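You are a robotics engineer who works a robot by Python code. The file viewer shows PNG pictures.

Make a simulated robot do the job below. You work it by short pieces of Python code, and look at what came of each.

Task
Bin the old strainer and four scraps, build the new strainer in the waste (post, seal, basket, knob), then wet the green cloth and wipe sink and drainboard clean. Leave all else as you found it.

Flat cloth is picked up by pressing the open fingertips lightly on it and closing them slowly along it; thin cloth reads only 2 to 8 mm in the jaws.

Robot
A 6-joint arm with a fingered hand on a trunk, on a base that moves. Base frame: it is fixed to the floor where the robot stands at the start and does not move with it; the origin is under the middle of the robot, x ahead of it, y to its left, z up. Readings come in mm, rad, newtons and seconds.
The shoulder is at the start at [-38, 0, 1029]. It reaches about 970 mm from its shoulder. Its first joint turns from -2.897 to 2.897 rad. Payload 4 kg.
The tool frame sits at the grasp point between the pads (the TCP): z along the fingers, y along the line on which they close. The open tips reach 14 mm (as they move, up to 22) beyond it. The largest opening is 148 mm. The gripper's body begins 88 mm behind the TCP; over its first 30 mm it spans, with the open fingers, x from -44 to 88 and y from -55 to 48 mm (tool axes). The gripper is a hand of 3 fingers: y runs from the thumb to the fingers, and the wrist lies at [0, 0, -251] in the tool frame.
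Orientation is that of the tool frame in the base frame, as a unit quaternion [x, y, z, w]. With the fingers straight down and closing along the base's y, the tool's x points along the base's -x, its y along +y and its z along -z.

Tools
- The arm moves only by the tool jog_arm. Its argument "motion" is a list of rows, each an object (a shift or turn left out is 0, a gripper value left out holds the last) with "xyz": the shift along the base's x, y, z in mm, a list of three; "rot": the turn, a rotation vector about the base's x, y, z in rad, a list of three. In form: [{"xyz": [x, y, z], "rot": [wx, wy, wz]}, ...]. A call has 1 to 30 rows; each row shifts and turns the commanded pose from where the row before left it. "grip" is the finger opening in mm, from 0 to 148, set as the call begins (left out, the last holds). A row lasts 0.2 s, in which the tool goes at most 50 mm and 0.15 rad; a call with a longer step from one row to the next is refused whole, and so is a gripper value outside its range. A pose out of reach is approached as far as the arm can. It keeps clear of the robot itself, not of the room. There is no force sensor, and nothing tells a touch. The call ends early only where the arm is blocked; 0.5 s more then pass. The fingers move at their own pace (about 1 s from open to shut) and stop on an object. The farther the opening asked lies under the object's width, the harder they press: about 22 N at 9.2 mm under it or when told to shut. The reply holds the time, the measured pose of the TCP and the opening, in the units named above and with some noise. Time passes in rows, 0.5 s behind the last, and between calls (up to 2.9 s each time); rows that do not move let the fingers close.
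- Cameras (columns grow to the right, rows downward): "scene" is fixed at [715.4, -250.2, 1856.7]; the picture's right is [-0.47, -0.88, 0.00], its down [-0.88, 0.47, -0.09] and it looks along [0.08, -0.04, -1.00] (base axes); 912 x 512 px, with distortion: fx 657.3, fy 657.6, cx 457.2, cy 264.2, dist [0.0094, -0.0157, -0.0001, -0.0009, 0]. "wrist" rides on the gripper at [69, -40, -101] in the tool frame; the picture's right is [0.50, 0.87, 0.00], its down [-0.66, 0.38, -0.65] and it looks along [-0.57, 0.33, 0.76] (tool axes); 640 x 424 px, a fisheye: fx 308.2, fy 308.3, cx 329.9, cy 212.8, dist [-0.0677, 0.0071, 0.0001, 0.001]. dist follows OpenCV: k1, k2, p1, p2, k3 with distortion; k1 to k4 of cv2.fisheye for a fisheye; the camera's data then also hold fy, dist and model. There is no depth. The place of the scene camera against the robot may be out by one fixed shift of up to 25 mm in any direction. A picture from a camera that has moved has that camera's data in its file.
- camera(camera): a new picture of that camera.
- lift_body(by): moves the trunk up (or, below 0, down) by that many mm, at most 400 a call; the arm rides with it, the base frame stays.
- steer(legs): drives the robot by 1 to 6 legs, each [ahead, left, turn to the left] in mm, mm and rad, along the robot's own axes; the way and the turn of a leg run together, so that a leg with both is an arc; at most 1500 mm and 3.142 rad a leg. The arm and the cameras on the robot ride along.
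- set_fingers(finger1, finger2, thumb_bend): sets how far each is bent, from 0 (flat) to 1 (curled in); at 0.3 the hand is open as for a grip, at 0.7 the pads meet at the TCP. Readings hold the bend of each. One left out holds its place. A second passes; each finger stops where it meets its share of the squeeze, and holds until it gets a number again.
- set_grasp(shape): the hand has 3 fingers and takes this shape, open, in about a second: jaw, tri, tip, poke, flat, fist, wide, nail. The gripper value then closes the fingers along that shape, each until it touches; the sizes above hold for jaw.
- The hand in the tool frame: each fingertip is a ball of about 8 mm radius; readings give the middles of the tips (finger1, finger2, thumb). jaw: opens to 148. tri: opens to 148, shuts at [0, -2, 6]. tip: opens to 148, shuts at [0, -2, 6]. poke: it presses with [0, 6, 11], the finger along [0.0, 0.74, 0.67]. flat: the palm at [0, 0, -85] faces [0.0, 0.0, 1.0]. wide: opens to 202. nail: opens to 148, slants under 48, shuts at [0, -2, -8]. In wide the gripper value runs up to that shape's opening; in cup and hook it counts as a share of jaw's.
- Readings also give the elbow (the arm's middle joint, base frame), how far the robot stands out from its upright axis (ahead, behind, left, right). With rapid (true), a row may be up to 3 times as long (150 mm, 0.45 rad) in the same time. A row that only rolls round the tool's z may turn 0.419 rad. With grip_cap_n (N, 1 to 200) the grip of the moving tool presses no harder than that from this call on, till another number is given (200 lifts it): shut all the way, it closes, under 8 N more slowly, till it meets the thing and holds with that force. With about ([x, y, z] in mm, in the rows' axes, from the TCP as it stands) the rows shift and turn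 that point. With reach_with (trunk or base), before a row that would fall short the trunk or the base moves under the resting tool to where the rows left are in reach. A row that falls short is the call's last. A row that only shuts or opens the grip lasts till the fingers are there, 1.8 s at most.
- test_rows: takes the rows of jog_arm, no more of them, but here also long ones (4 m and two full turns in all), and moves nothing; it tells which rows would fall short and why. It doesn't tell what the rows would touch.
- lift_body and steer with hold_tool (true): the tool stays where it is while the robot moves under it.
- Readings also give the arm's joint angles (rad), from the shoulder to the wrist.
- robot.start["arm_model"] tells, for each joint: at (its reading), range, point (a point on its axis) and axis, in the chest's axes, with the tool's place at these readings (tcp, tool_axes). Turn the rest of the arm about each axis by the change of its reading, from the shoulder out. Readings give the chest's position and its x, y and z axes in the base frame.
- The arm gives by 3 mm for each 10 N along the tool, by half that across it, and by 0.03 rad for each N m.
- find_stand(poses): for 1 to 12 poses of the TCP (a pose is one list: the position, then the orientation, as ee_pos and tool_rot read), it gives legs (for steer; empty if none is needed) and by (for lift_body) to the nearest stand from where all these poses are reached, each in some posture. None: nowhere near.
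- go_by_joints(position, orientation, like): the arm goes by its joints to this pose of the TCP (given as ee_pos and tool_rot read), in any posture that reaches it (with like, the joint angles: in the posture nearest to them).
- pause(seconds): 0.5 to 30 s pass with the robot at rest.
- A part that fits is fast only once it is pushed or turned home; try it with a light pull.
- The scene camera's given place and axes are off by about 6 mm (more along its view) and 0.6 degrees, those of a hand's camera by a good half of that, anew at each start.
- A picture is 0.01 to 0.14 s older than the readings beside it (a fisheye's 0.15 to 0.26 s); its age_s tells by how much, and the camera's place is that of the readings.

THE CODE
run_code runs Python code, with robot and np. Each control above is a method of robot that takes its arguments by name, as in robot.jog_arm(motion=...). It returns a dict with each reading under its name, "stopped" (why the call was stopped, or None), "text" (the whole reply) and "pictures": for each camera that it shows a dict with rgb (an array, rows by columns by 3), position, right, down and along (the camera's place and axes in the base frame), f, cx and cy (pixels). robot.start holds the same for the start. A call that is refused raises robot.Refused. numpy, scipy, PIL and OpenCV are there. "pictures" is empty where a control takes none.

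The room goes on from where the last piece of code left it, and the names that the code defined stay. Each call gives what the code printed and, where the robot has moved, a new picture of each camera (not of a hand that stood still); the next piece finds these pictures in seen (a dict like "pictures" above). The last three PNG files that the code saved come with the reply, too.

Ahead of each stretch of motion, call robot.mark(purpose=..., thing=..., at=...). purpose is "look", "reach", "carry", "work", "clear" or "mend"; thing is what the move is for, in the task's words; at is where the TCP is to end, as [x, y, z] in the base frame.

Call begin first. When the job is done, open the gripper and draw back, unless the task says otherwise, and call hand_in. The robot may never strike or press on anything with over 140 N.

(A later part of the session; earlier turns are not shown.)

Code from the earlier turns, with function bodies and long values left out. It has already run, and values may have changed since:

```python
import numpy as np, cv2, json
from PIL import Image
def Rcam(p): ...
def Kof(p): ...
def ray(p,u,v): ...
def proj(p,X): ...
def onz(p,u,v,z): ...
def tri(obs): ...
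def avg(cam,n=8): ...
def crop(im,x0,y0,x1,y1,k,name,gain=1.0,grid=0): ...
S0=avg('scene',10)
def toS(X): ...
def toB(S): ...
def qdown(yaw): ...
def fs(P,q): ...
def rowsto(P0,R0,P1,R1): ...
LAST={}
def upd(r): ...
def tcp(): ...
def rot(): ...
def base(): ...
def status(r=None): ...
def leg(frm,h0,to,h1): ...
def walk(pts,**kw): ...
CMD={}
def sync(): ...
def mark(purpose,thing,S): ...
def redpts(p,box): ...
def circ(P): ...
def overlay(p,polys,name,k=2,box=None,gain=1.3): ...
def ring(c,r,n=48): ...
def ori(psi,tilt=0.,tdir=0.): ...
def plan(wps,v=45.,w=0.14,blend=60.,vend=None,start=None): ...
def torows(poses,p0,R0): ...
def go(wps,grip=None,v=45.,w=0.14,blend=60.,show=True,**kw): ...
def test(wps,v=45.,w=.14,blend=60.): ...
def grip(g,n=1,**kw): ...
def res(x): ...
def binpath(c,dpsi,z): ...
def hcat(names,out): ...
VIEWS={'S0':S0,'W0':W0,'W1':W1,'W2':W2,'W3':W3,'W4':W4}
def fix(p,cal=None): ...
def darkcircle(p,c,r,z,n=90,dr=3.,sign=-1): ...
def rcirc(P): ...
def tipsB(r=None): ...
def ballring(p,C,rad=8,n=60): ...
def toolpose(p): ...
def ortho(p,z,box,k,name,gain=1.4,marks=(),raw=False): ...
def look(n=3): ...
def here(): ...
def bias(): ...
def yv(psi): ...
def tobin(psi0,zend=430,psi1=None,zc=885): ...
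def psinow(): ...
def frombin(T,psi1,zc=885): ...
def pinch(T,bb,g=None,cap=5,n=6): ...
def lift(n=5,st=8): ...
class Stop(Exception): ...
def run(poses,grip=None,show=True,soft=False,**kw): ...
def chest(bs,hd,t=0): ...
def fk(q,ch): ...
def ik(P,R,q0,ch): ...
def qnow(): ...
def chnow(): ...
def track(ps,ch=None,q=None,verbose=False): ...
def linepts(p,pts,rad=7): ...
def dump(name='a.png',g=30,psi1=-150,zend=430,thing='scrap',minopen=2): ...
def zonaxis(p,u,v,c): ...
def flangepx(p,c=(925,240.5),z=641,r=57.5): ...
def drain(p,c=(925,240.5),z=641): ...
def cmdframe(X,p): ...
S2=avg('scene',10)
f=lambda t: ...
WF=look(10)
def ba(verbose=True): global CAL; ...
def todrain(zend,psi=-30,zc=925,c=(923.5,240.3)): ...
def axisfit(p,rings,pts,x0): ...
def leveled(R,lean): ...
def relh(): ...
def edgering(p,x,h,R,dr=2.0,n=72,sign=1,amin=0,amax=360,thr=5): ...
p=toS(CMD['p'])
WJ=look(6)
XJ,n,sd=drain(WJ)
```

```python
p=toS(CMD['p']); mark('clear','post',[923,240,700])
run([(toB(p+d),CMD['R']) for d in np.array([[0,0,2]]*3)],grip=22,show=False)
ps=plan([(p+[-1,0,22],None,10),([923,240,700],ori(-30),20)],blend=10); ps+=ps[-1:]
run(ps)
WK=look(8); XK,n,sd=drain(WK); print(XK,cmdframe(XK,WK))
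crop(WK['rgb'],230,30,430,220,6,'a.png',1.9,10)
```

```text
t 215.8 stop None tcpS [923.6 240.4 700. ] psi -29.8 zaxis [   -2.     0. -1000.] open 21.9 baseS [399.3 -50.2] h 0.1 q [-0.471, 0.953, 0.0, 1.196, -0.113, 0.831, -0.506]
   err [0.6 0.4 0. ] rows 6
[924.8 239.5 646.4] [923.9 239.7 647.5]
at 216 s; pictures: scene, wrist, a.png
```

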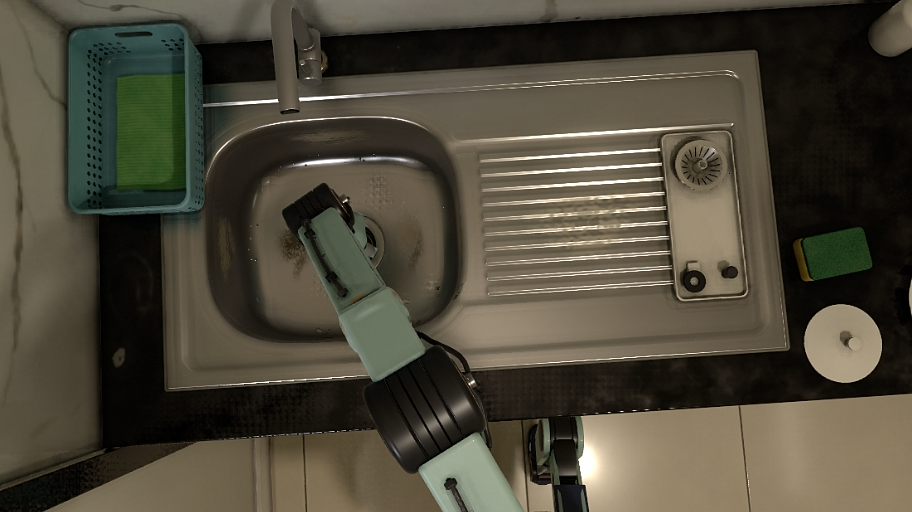

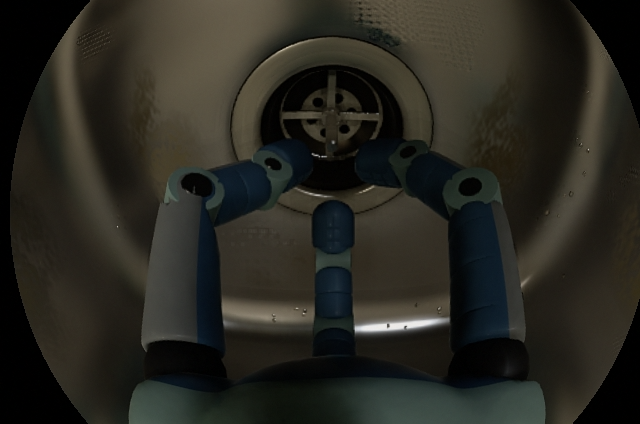

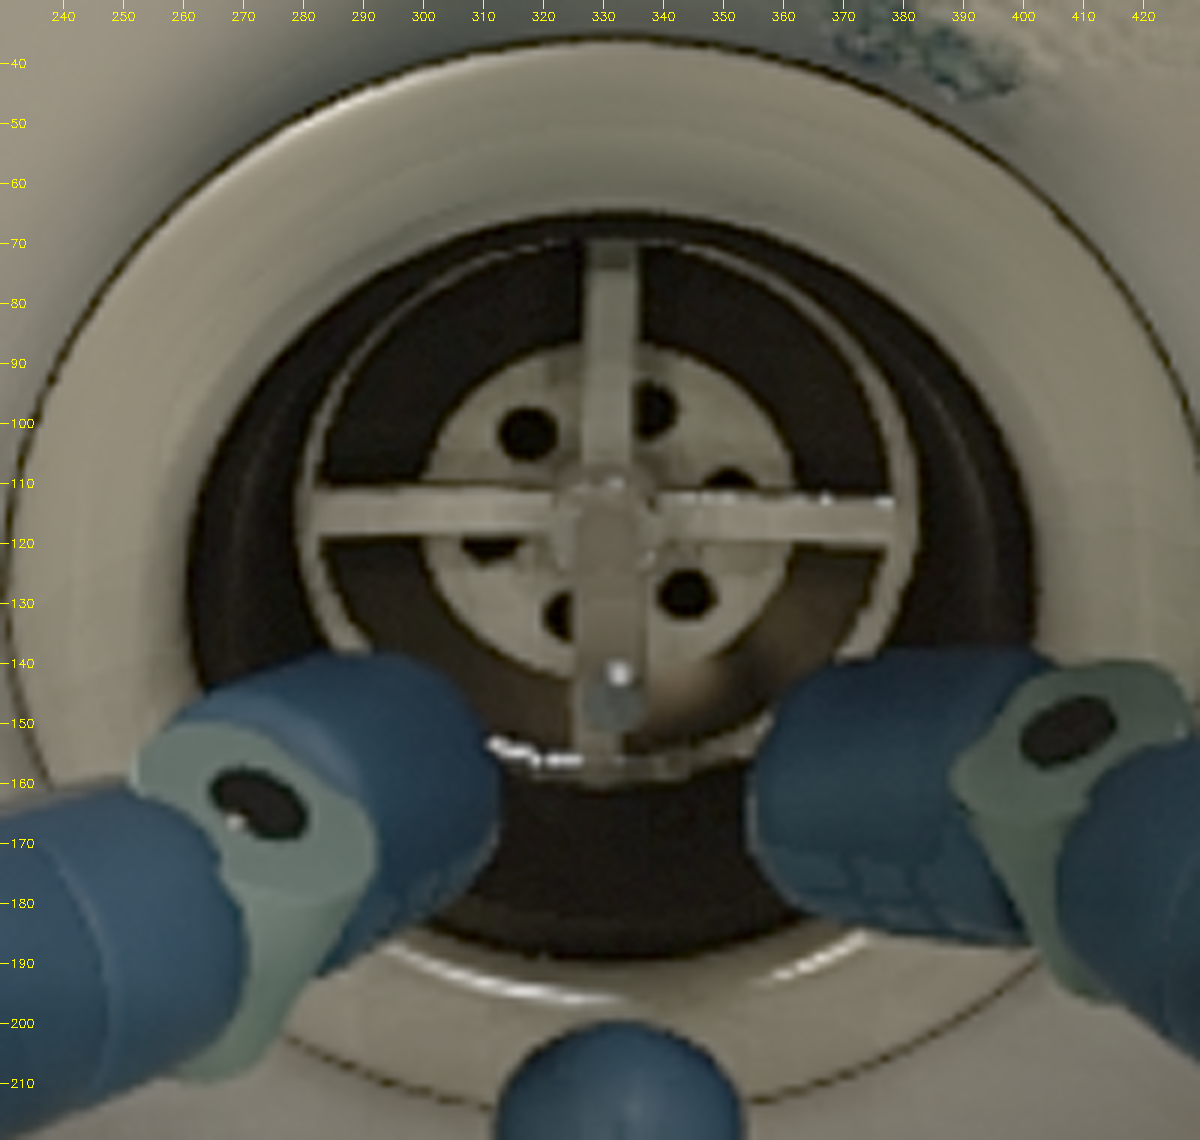

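```python
WK=look(8); XK,n,sd=drain(WK); print(XK,cmdframe(XK,WK),'post top',zonaxis(WK,331.5,146.5,XK))
mark('reach','seal',[809,-305,895])
ps=plan([([915,225,830],ori(-30)),([890,130,905],ori(-27)),([812,-303,895],ori(-10))],v=48,blend=80); ps+=ps[-1:]; Q,e,m=track(ps,verbose=True); print([toS(q[0]).round().tolist() for q in ps[:8]])
run(ps,grip=48)
WL=look(8); VIEWS['WL']=WL
crop(WL['rgb'],220,40,450,230,6,'a.png',1.3,10)
```

```text
[924.8 239.5 646.4] [923.9 239.7 647.4] post top (np.float64(658.0113650467997), np.float64(0.08624188285819365))
rows 17 err 0.0 margin [2.32, 1.16, 0.75, 2.74, 1.02, 1.0] maxstep [0.1, 0.1, 0.09, 0.02, 0.05, 0.14] end [0.54, 0.37, 1.71, 0.12, 0.91, -2.0]
[[921.0, 237.0, 725.0], [919.0, 232.0, 770.0], [914.0, 220.0, 814.0], [907.0, 195.0, 851.0], [898.0, 161.0, 879.0], [889.0, 120.0, 897.0], [880.0, 76.0, 904.0], [872.0, 31.0, 903.0]]
t 219.5 stop None tcpS [ 810.5 -301.4  894. ] psi -9.8 zaxis [   -4.    -2. -1000.] open 47.3 baseS [399.3 -50.2] h 0.1 q [0.541, 0.365, 0.0, 1.719, 0.122, 0.901, -2.005]
   err [-1.5  1.6 -1. ] rows 17
at 219 s; pictures: scene, wrist, a.png
```

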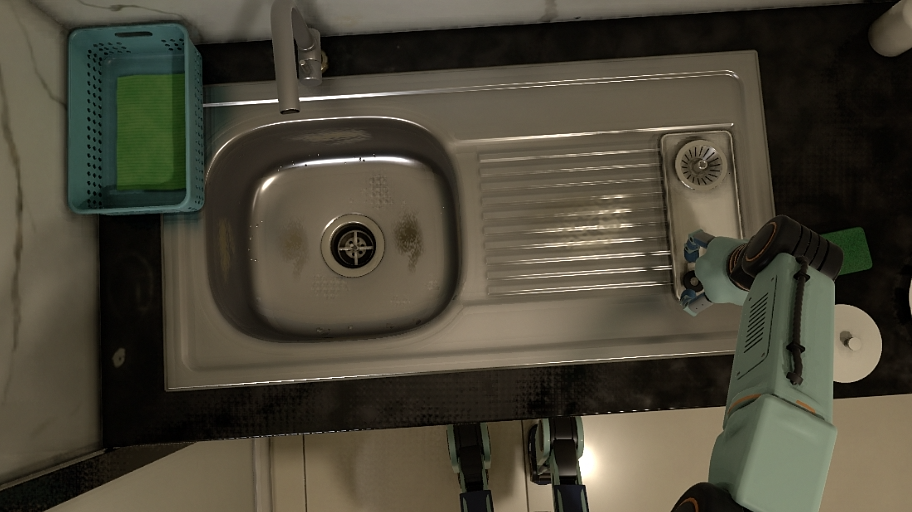

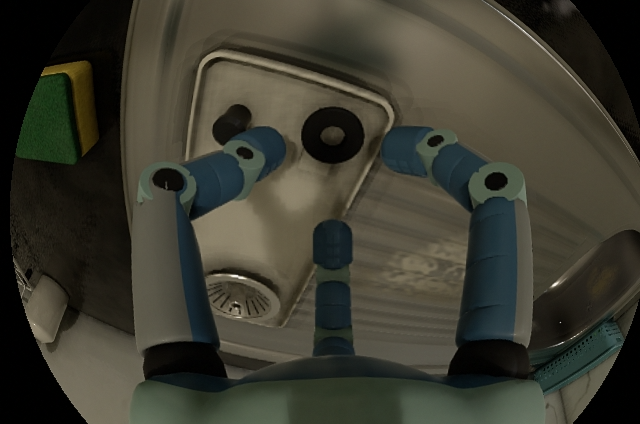

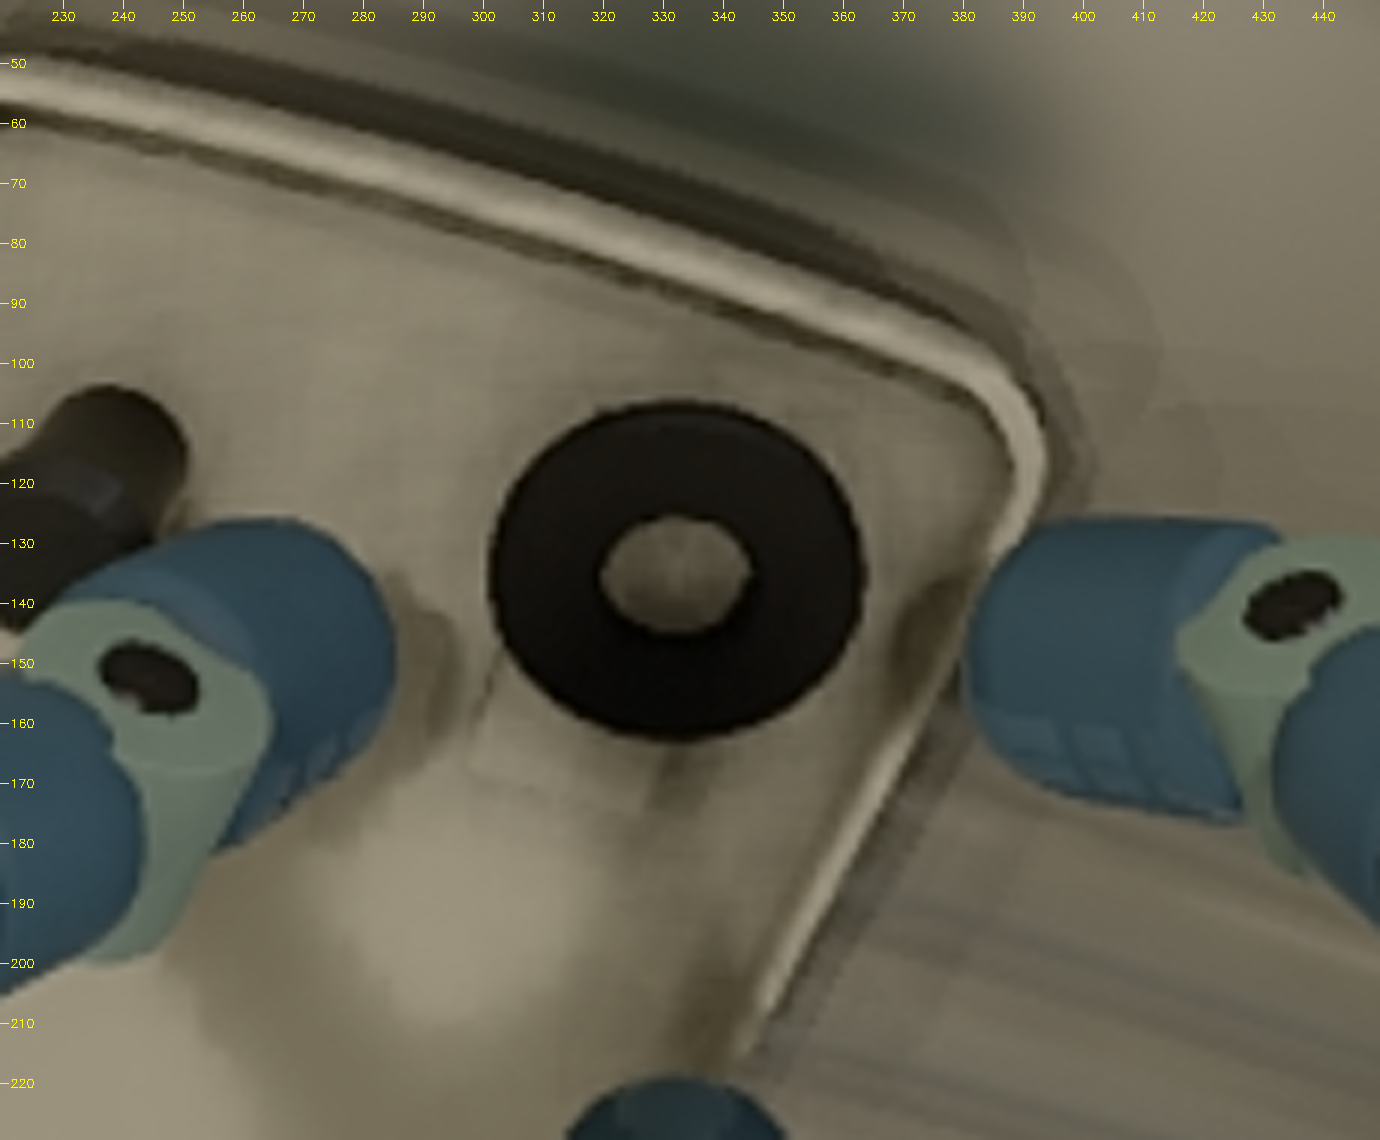

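```python
upd(robot.pause(seconds=.5))
WL=look(10); VIEWS['WL']=WL
crop(WL['rgb'],280,85,400,190,10,'a.png',2.2,10)
crop(WF['rgb'],300,0,400,80,12,'b.png',2.2,10)
def blob(p,box,thr):
    x0,y0,x1,y1=box; g=cv2.resize(p['rgb'][y0:y1,x0:x1].mean(2).astype(np.float32),None,fx=4,fy=4,interpolation=cv2.INTER_CUBIC)
    cs,hi=cv2.findContours((g<thr).astype(np.uint8),cv2.RETR_CCOMP,cv2.CHAIN_APPROX_NONE)
    cs=sorted(cs,key=len,reverse=True)
    return [(c[:,0,:]+.5)/4-.5+[x0,y0] for c in cs]
for nm,box,thr in (('WL',(295,100,370,168),50),('WF',(310,0,372,52),55),('S0',(678,266,709,295),70)):
    cs=blob(VIEWS[nm],box,thr); F=fix(VIEWS[nm])
    for z in (840,844,848):
        print(nm,z,[np.round(np.r_[rcirc(toS([onz(F,*q,z) for q in c[::6]]))[0],rcirc(toS([onz(F,*q,z) for q in c[::6]]))[1]],1).tolist() for c in cs[:2]])
print(toS(toolpose(WL)[0]),toS(CMD['p']))
```

```text
WL 840 [[811.8, -302.2, 18.2], [809.9, -303.4, 4.5]]
WL 844 [[810.0, -302.9, 17.8], [808.1, -304.1, 4.4]]
WL 848 [[808.2, -303.5, 17.3], [806.3, -304.7, 4.3]]
WF 840 [[808.8, -306.1, 17.6], [809.5, -306.0, 6.0]]
WF 844 [[808.4, -306.2, 17.3], [809.1, -306.1, 5.9]]
WF 848 [[808.0, -306.2, 16.9], [808.7, -306.1, 5.8]]
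S0 840 [[812.8, -303.8, 20.1], [810.3, -305.4, 5.9]]
S0 844 [[812.6, -302.3, 20.0], [810.1, -303.9, 5.8]]
S0 848 [[812.4, -300.8, 20.0], [810.0, -302.4, 5.8]]
[ 810.5 -302.1  894.9] [ 812. -303.  895.]
at 220 s; pictures: scene, wrist, a.png, b.png
```

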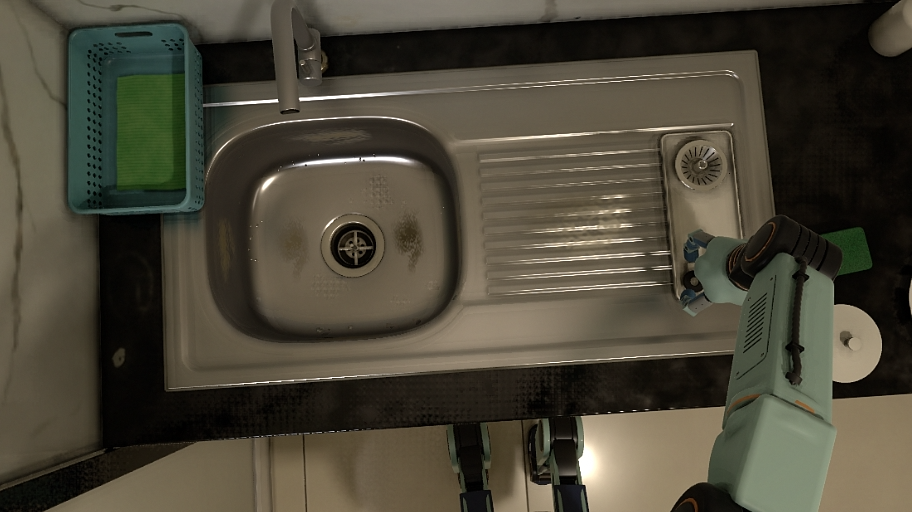

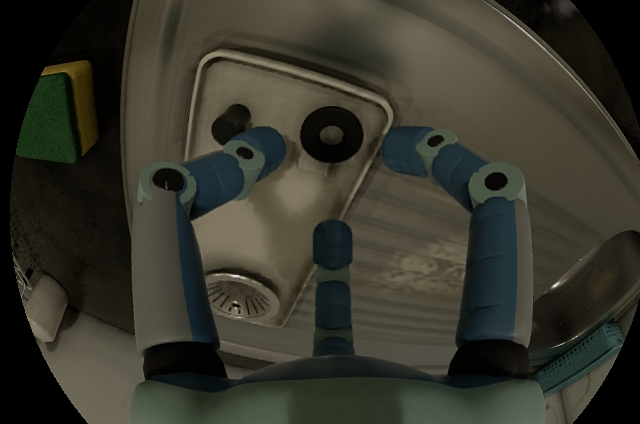

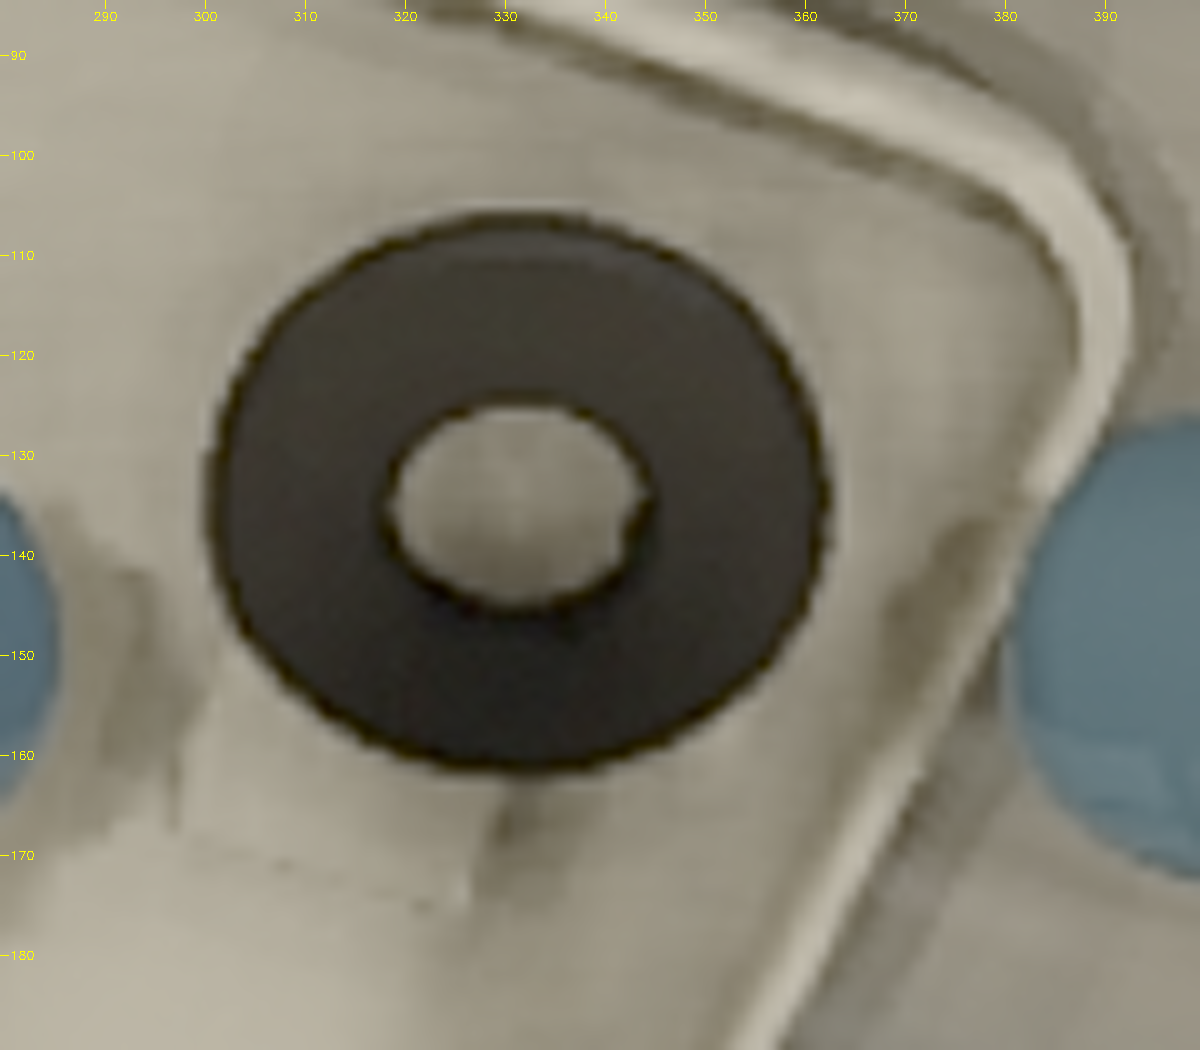

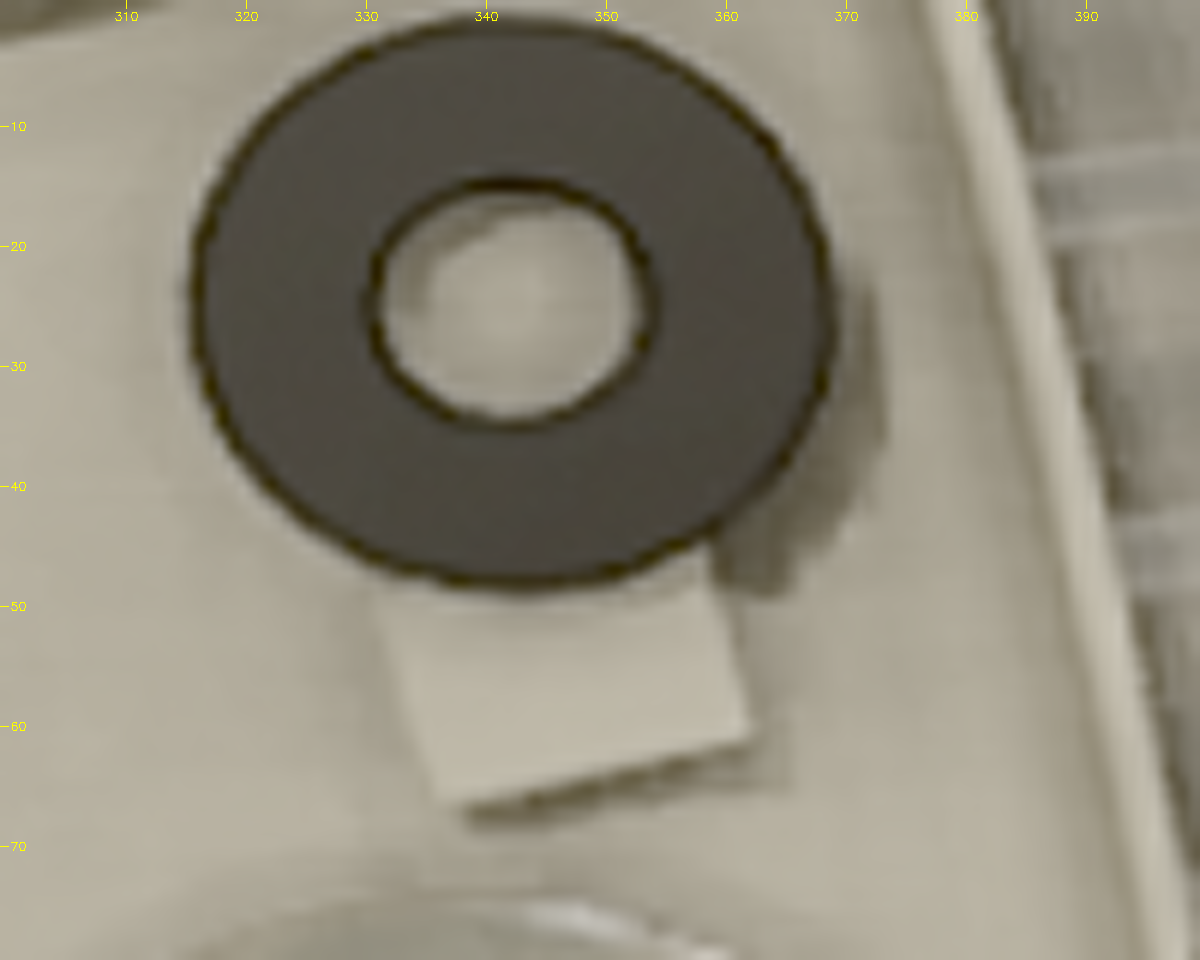

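```python
def bright(p,pts,rad=4):
    g=cv2.GaussianBlur(p['rgb'].astype(np.float32).mean(2),(0,0),1.0); out=[]
    for (u,v,ax) in pts:
        t=np.linspace(-rad,rad,41).astype(np.float32)
        U=(u+t*(ax==0)).astype(np.float32);V=(v+t*(ax==1)).astype(np.float32)
        i=np.argmax(cv2.remap(g,U[None],V[None],cv2.INTER_CUBIC)[0]); out.append((U[i],V[i]))
    return out
data={'front':{'WL':bright(WL,[(240,57,1),(270,65,1),(300,74,1)]),'WF':bright(WF,[(240,16,1),(255,10,1),(270,4,1)]),'S0':bright(S0,[(700,299,1),(715,298,1),(730,297,1)],2)},
'left':{'WL':bright(WL,[(369,162,0),(362,176,0),(355,190,0)]),'WF':bright(WF,[(381,10,0),(386,30,0),(393,60,0)]),'S0':bright(S0,[(672,270,0),(671,260,0),(670,250,0)],2)},
'block':{'WL':[(326.5,175),(297.5,168.5)],'WF':[(362,61),(336.8,66.8)],'S0':[(687,262.3),(698.8,261.7)]},
'seal':{'WL':[(331.5,134.3)],'WF':[(342.2,24.7)],'S0':[(694,281)]}}
for k,dv in data.items():
    print(k)
    for z in (834,840,846):
        print('  ',z,{v:np.round(np.mean([toS(onz(fix(VIEWS[v]),*q,z))[:2] for q in px],0),1).tolist() for v,px in dv.items()})
_=ortho(WL,841,(760,870,-390,-255),8,'a.png',gain=1.6)
```

```text
front
   834 {'WL': [783.8, -347.5], 'WF': [780.1, -358.2], 'S0': [782.1, -337.8]}
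   840 {'WL': [782.2, -346.8], 'WF': [780.4, -356.8], 'S0': [782.0, -335.4]}
   846 {'WL': [780.6, -346.1], 'WF': [780.7, -355.4], 'S0': [782.0, -333.0]}
left
   834 {'WL': [835.1, -273.2], 'WF': [821.7, -277.9], 'S0': [844.3, -278.9]}
   840 {'WL': [831.6, -275.2], 'WF': [820.8, -278.8], 'S0': [843.9, -276.9]}
   846 {'WL': [828.0, -277.3], 'WF': [819.9, -279.7], 'S0': [843.4, -274.8]}
block
   834 {'WL': [842.7, -303.7], 'WF': [838.5, -308.7], 'S0': [839.2, -309.3]}
   840 {'WL': [838.9, -304.6], 'WF': [837.1, -308.7], 'S0': [838.8, -307.1]}
   846 {'WL': [835.1, -305.6], 'WF': [835.7, -308.7], 'S0': [838.3, -304.8]}
seal
   834 {'WL': [813.8, -301.3], 'WF': [809.2, -306.1], 'S0': [809.9, -308.1]}
   840 {'WL': [811.1, -302.3], 'WF': [808.6, -306.2], 'S0': [809.6, -305.9]}
   846 {'WL': [808.4, -303.4], 'WF': [808.0, -306.2], 'S0': [809.4, -303.6]}
at 220 s; pictures: a.png
```

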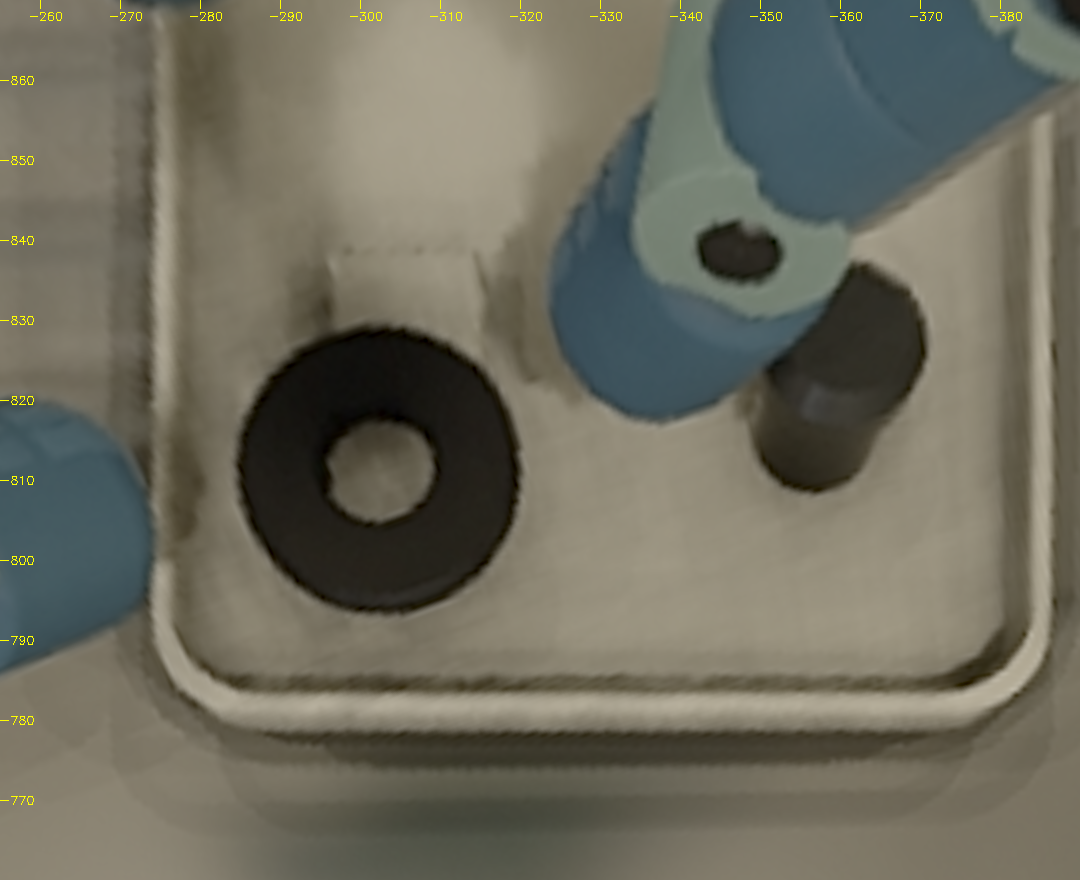

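```python
upd(robot.set_grasp(shape='nail'))
T=cmdframe(np.array([809.7,-302.9,841.]),WL); print(T)
mark('reach','seal',T)
ps=plan([(T+[0,0,22],ori(-30),4),(T,None,5)],w=.05,blend=4); ps+=ps[-1:]*2; print(len(ps))
run(ps,grip=45,grip_cap_n=200)
print(LAST['fingertips'],here()[0])
p1=look(4);crop(p1['rgb'],230,110,440,280,5,'a.png',1.5,10)
```

```text
[ 811.2 -303.8  841.1]
16
t 224.5 stop None tcpS [ 810.4 -301.6  846.6] psi -29.8 zaxis [   -4.     4. -1000.] open 44.2 baseS [399.3 -50.2] h 0.1 q [0.534, 0.447, 0.0, 1.744, 0.138, 0.803, -1.67]
   err [-0.8  2.2  5.5] rows 16
[[26.1, 13.5, -10.8], [-26.1, 14.4, -8.3], [-0.2, -29.5, -7.9]] [ 811.  -301.2  845.3]
at 225 s; pictures: scene, wrist, a.png
```

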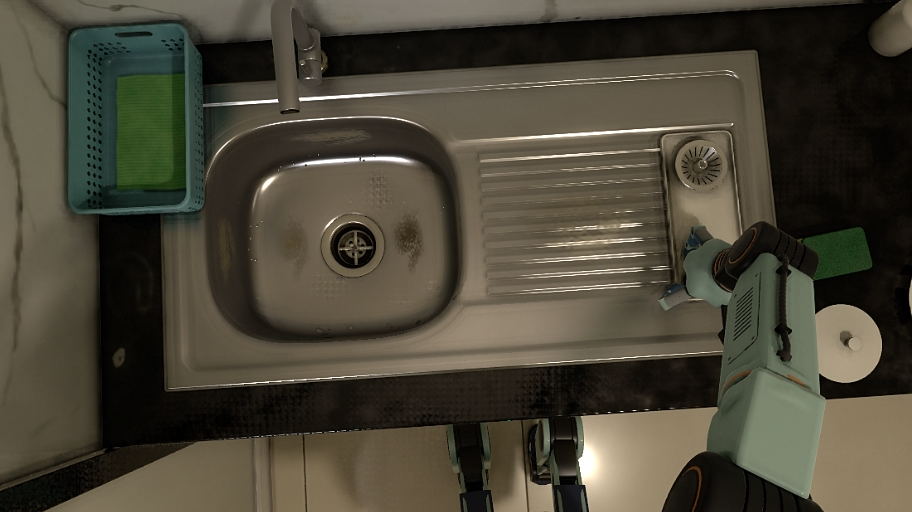

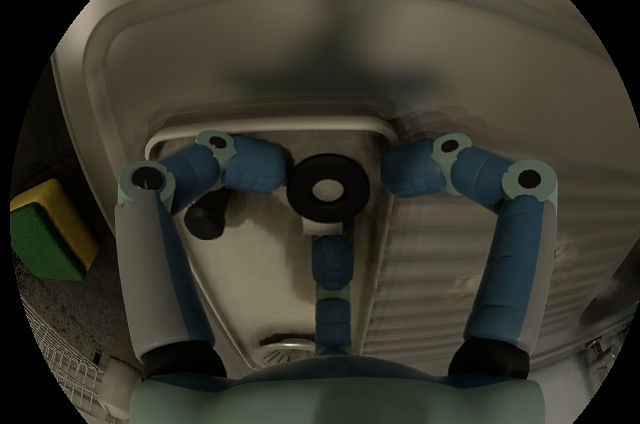

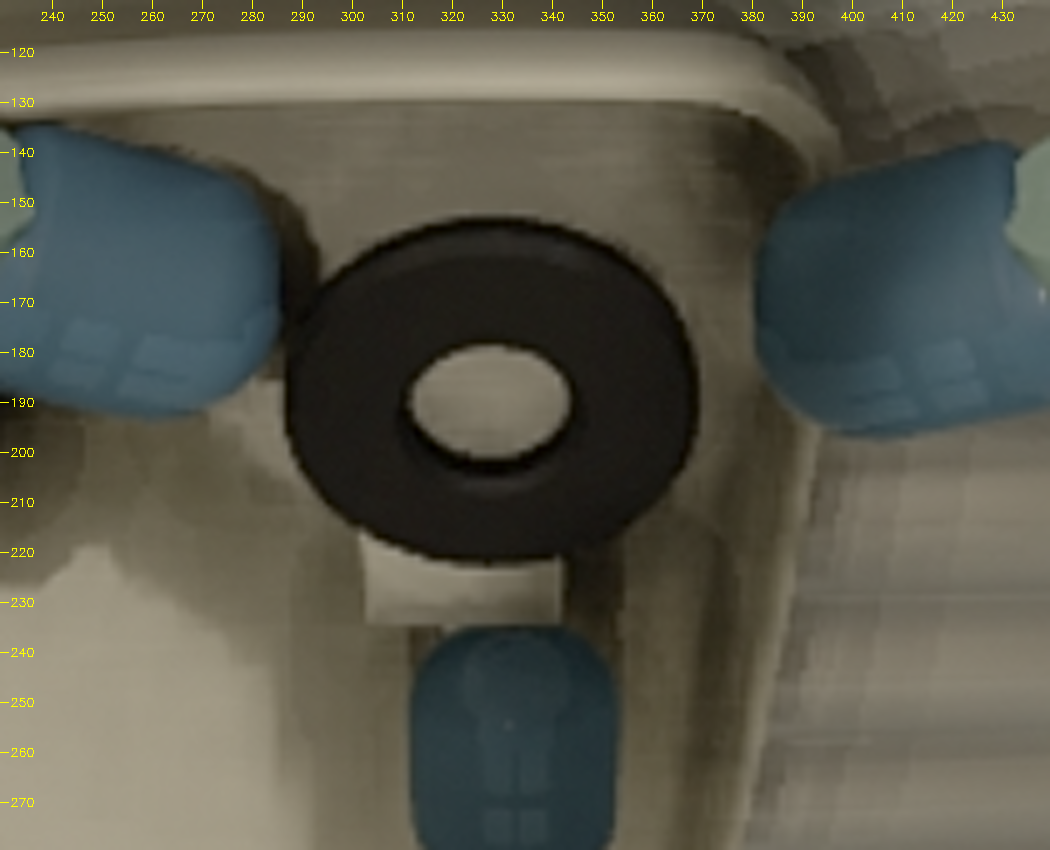

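```python
WM=look(6); tp=toS(toolpose(WM)[0]); print(tp)
def widthR(p,pl,pr,z):
    a=toS(onz(fix(p),*pl,z));b=toS(onz(fix(p),*pr,z));return np.linalg.norm(a-b)/2,(a+b)/2
for z in (840,843,846,849):
    print(z,'WM',widthR(WM,(286.6,189),(369.3,189),z),'WL',widthR(WL,(300.2,134),(362.7,134),z)[0],'WF',widthR(WF,(315.2,25),(369.4,25.5),z)[0])
for z in (838,841,844,847): print(z,'rim',toS(onz(fix(WM),330,124,z)),'block',toS(onz(fix(WM),322,234.3,z)),widthR(WM,(302.7,234),(342,234),z)[0],widthR(WL,(326.5,175),(297.5,168.5),z)[0],widthR(WF,(362,61),(336.8,66.8),z)[0])
```

```text
[ 811.  -301.2  845.3]
840 WM (np.float64(17.9063674965509), array([ 813.5, -303.2,  840. ])) WL 17.604332962388796 WF 17.38270335623295
843 WM (np.float64(17.406205250321282), array([ 811.3, -303.2,  843. ])) WL 17.267354768960775 WF 17.127260431539565
846 WM (np.float64(16.90604300409175), array([ 809.1, -303.2,  846. ])) WL 16.93037657553283 WF 16.871817506846213
849 WM (np.float64(16.405880757862164), array([ 807. , -303.2,  849. ])) WL 16.593398382104954 WF 16.61637458215286
838 rim [ 783.9 -302.4  838. ] block [ 842.7 -306.3  838. ] 9.760206880408314 9.176576328815994 8.751782934491219
841 rim [ 782.6 -302.4  841. ] block [ 839.7 -306.2  841. ] 9.492567729221614 9.003133696086461 8.62442116144047
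844 rim [ 781.3 -302.4  844. ] block [ 836.8 -306.1  844. ] 9.224928578035 8.829691063356835 8.497059388389632
847 rim [ 779.9 -302.5  847. ] block [ 833.9 -306.   847. ] 8.957289426848414 8.65624843062728 8.369697615338739
at 225 s; pictures: none, as the robot has not moved
```

```python
T=np.array([809.5,-303.2,842.5])+np.array([.8,-1.5,0]); mark('reach','seal',T)
ps=plan([(T+[0,0,8],ori(-40),8),(T+[0,0,8],ori(-74),8),(T,ori(-80),4)],w=.2,blend=2); 
ps=plan([(T+[0,0,8],ori(-38),8),(T+[0,0,8],ori(-76),8),(T,ori(-80),4)],w=.14,blend=2); ps+=ps[-1:]*2
run(ps)
print(LAST['fingertips'],here()[0])
p1=look(4);crop(p1['rgb'],230,110,440,280,5,'a.png',1.5,10)
```

```text
t 227.2 stop None tcpS [ 810.5 -303.5  845.8] psi -79.6 zaxis [   -5.    -2. -1000.] open 43.3 baseS [399.3 -50.2] h 0.1 q [0.532, 0.443, 0.0, 1.749, 0.126, 0.796, -0.791]
   err [0.2 1.2 3.3] rows 11
[[27.7, 14.9, -7.9], [-24.5, 13.3, -7.8], [0.4, -28.2, -10.7]] [ 810.4 -302.1  844.5]
at 227 s; pictures: scene, wrist, a.png
```

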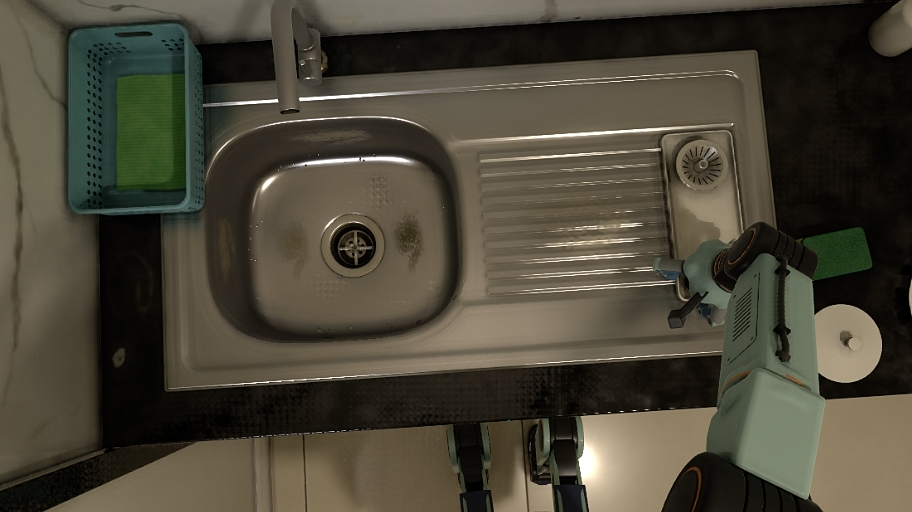

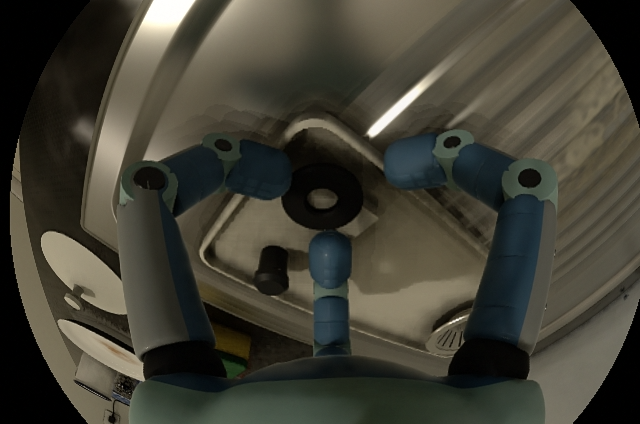

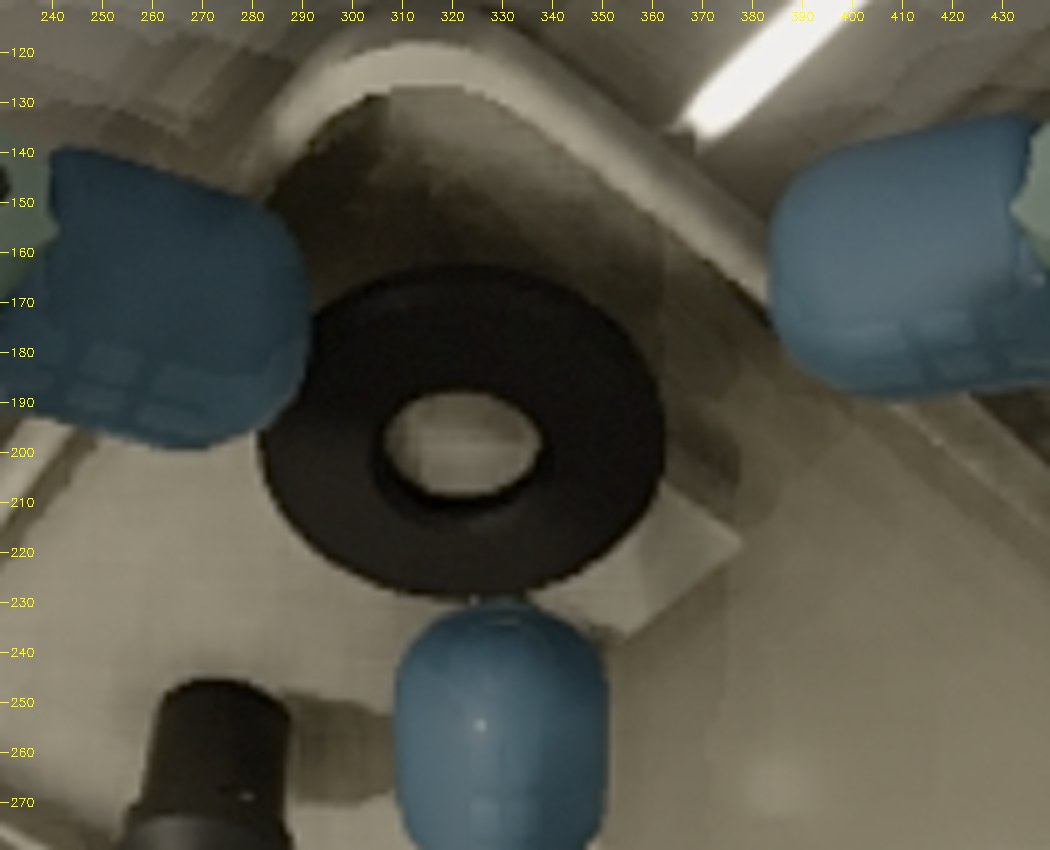

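```python
WN=look(6); tp=toS(toolpose(WN)[0]); print(tp,toS(CMD['p']))
a=ortho(WN,844,(765,860,-380,-260),6,None,gain=1.6); b_=ortho(WM,844,(765,860,-380,-260),6,None,gain=1.6)
Image.fromarray(np.hstack([b_,a])).save('a.png')
for z in (843,846): print(z,widthR(WN,(281.3,196),(362.7,197),z))
S3=avg('scene',6)
crop(np.hstack([S2['rgb'][120:310,650:760],S3['rgb'][120:310,650:760]]),0,0,220,190,5,'b.png',1.2)
```

```text
[ 810.4 -302.1  844.5] [ 810.3 -304.7  842.5]
843 (np.float64(17.330915180730173), array([ 809.3, -308. ,  843. ]))
846 (np.float64(16.82726569073196), array([ 807.9, -306.1,  846. ]))
at 227 s; pictures: a.png, b.png
```

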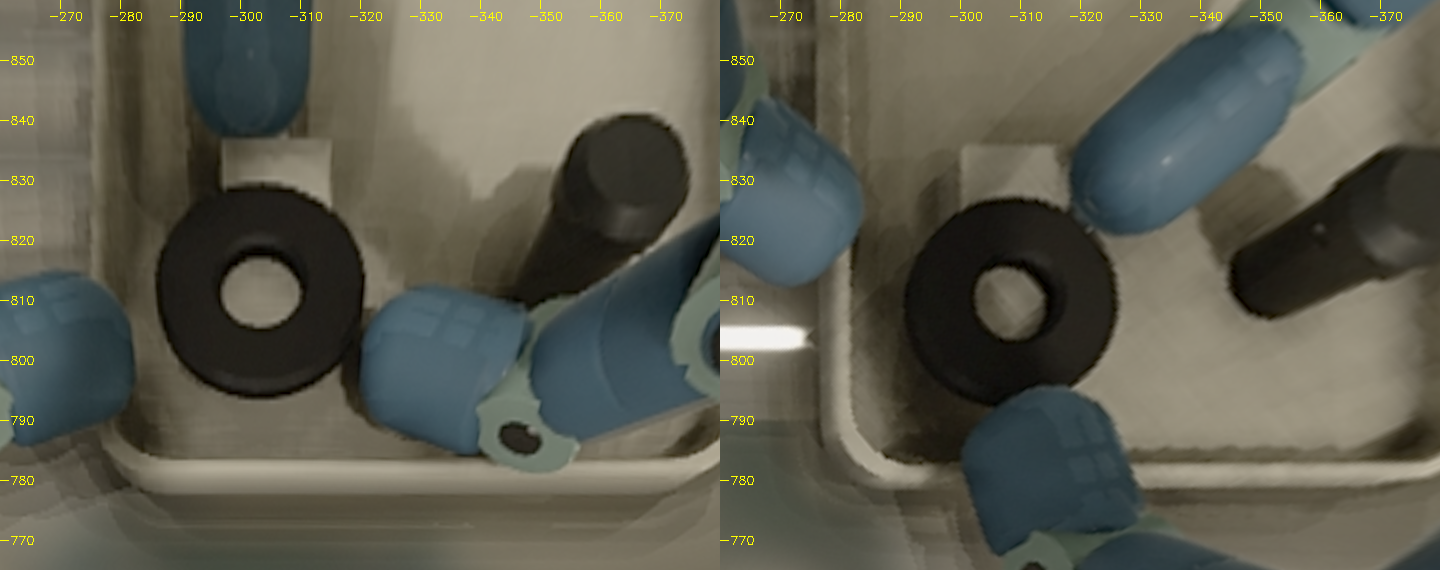

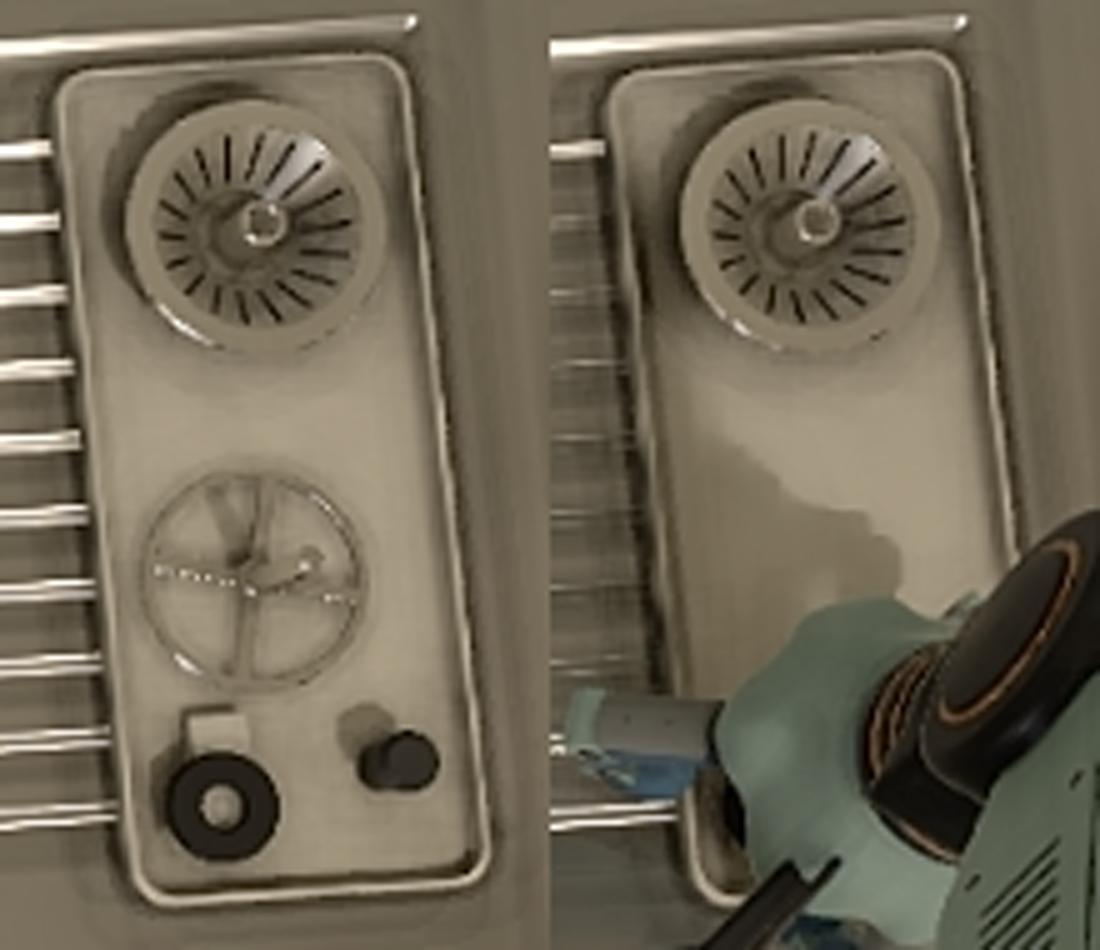

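```python
p=toS(CMD['p']); T=p+[-2,-3.5,.5]
run([(toB(q),CMD['R']) for q in (p+[0,0,5],T+[0,0,6],T+[0,0,2],T,T,T)])
WN=look(4); print(LAST['fingertips'],toS(toolpose(WN)[0]))
crop(WN['rgb'],230,110,440,280,5,'a.png',1.5,10)
```

```text
t 228.9 stop None tcpS [ 807.8 -306.   845.8] psi -79.6 zaxis [   -5.    -2. -1000.] open 43.8 baseS [399.3 -50.2] h 0.1 q [0.541, 0.445, 0.0, 1.747, 0.129, 0.798, -0.805]
   err [-0.5  2.2  2.8] rows 6
[[29.0, 15.7, -8.0], [-23.9, 14.1, -8.9], [0.4, -28.2, -10.7]] [ 808.2 -307.1  844.9]
at 229 s; pictures: scene, wrist, a.png
```

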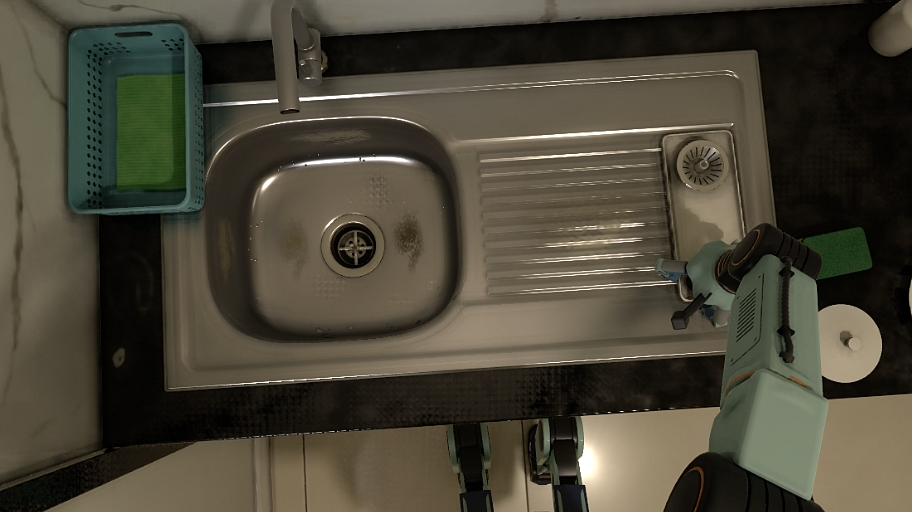

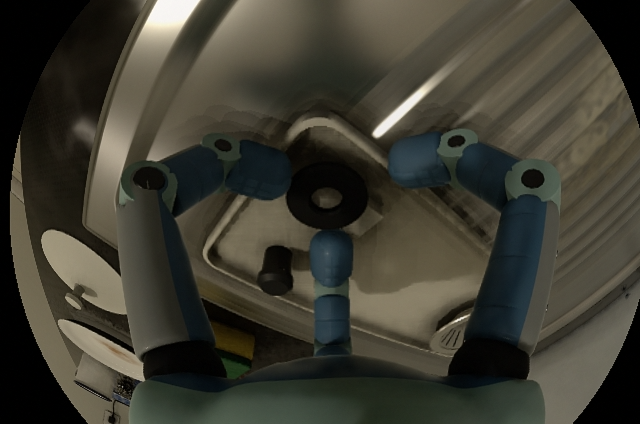

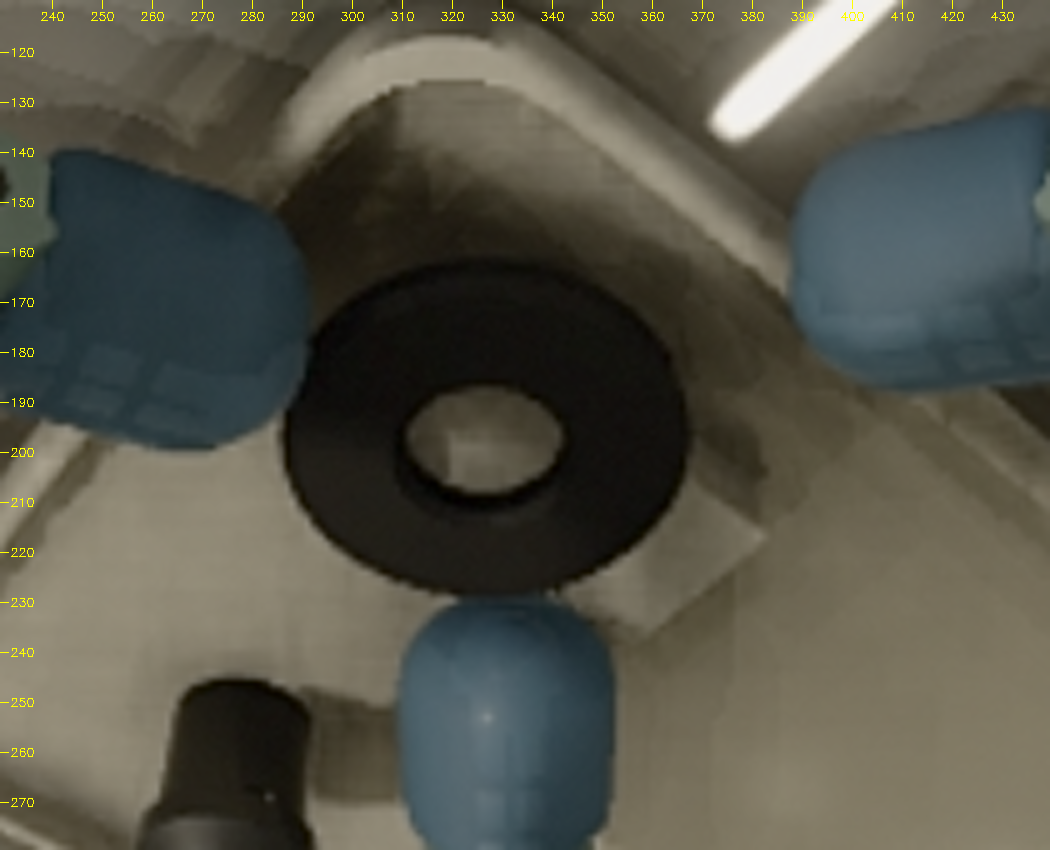

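```python
p=toS(CMD['p']); T=p+[0,.5,6]
run([(toB(q),CMD['R']) for q in (T,T,T,T)])
WN=look(4); tp=toS(toolpose(WN)[0]); print(LAST['fingertips'],tp)
crop(WN['rgb'],230,110,440,280,5,'a.png',1.9,10)
```

```text
t 230.2 stop None tcpS [ 807.7 -306.1  848.3] psi -80.0 zaxis [   -5.    -2. -1000.] open 39.7 baseS [399.3 -50.2] h 0.1 q [0.541, 0.438, 0.0, 1.749, 0.129, 0.801, -0.796]
   err [-0.6  1.6 -0.7] rows 4
[[24.5, 14.1, -8.8], [-22.9, 13.3, -10.0], [-0.6, -27.2, -8.6]] [ 808.  -307.3  847.8]
at 230 s; pictures: scene, wrist, a.png
```

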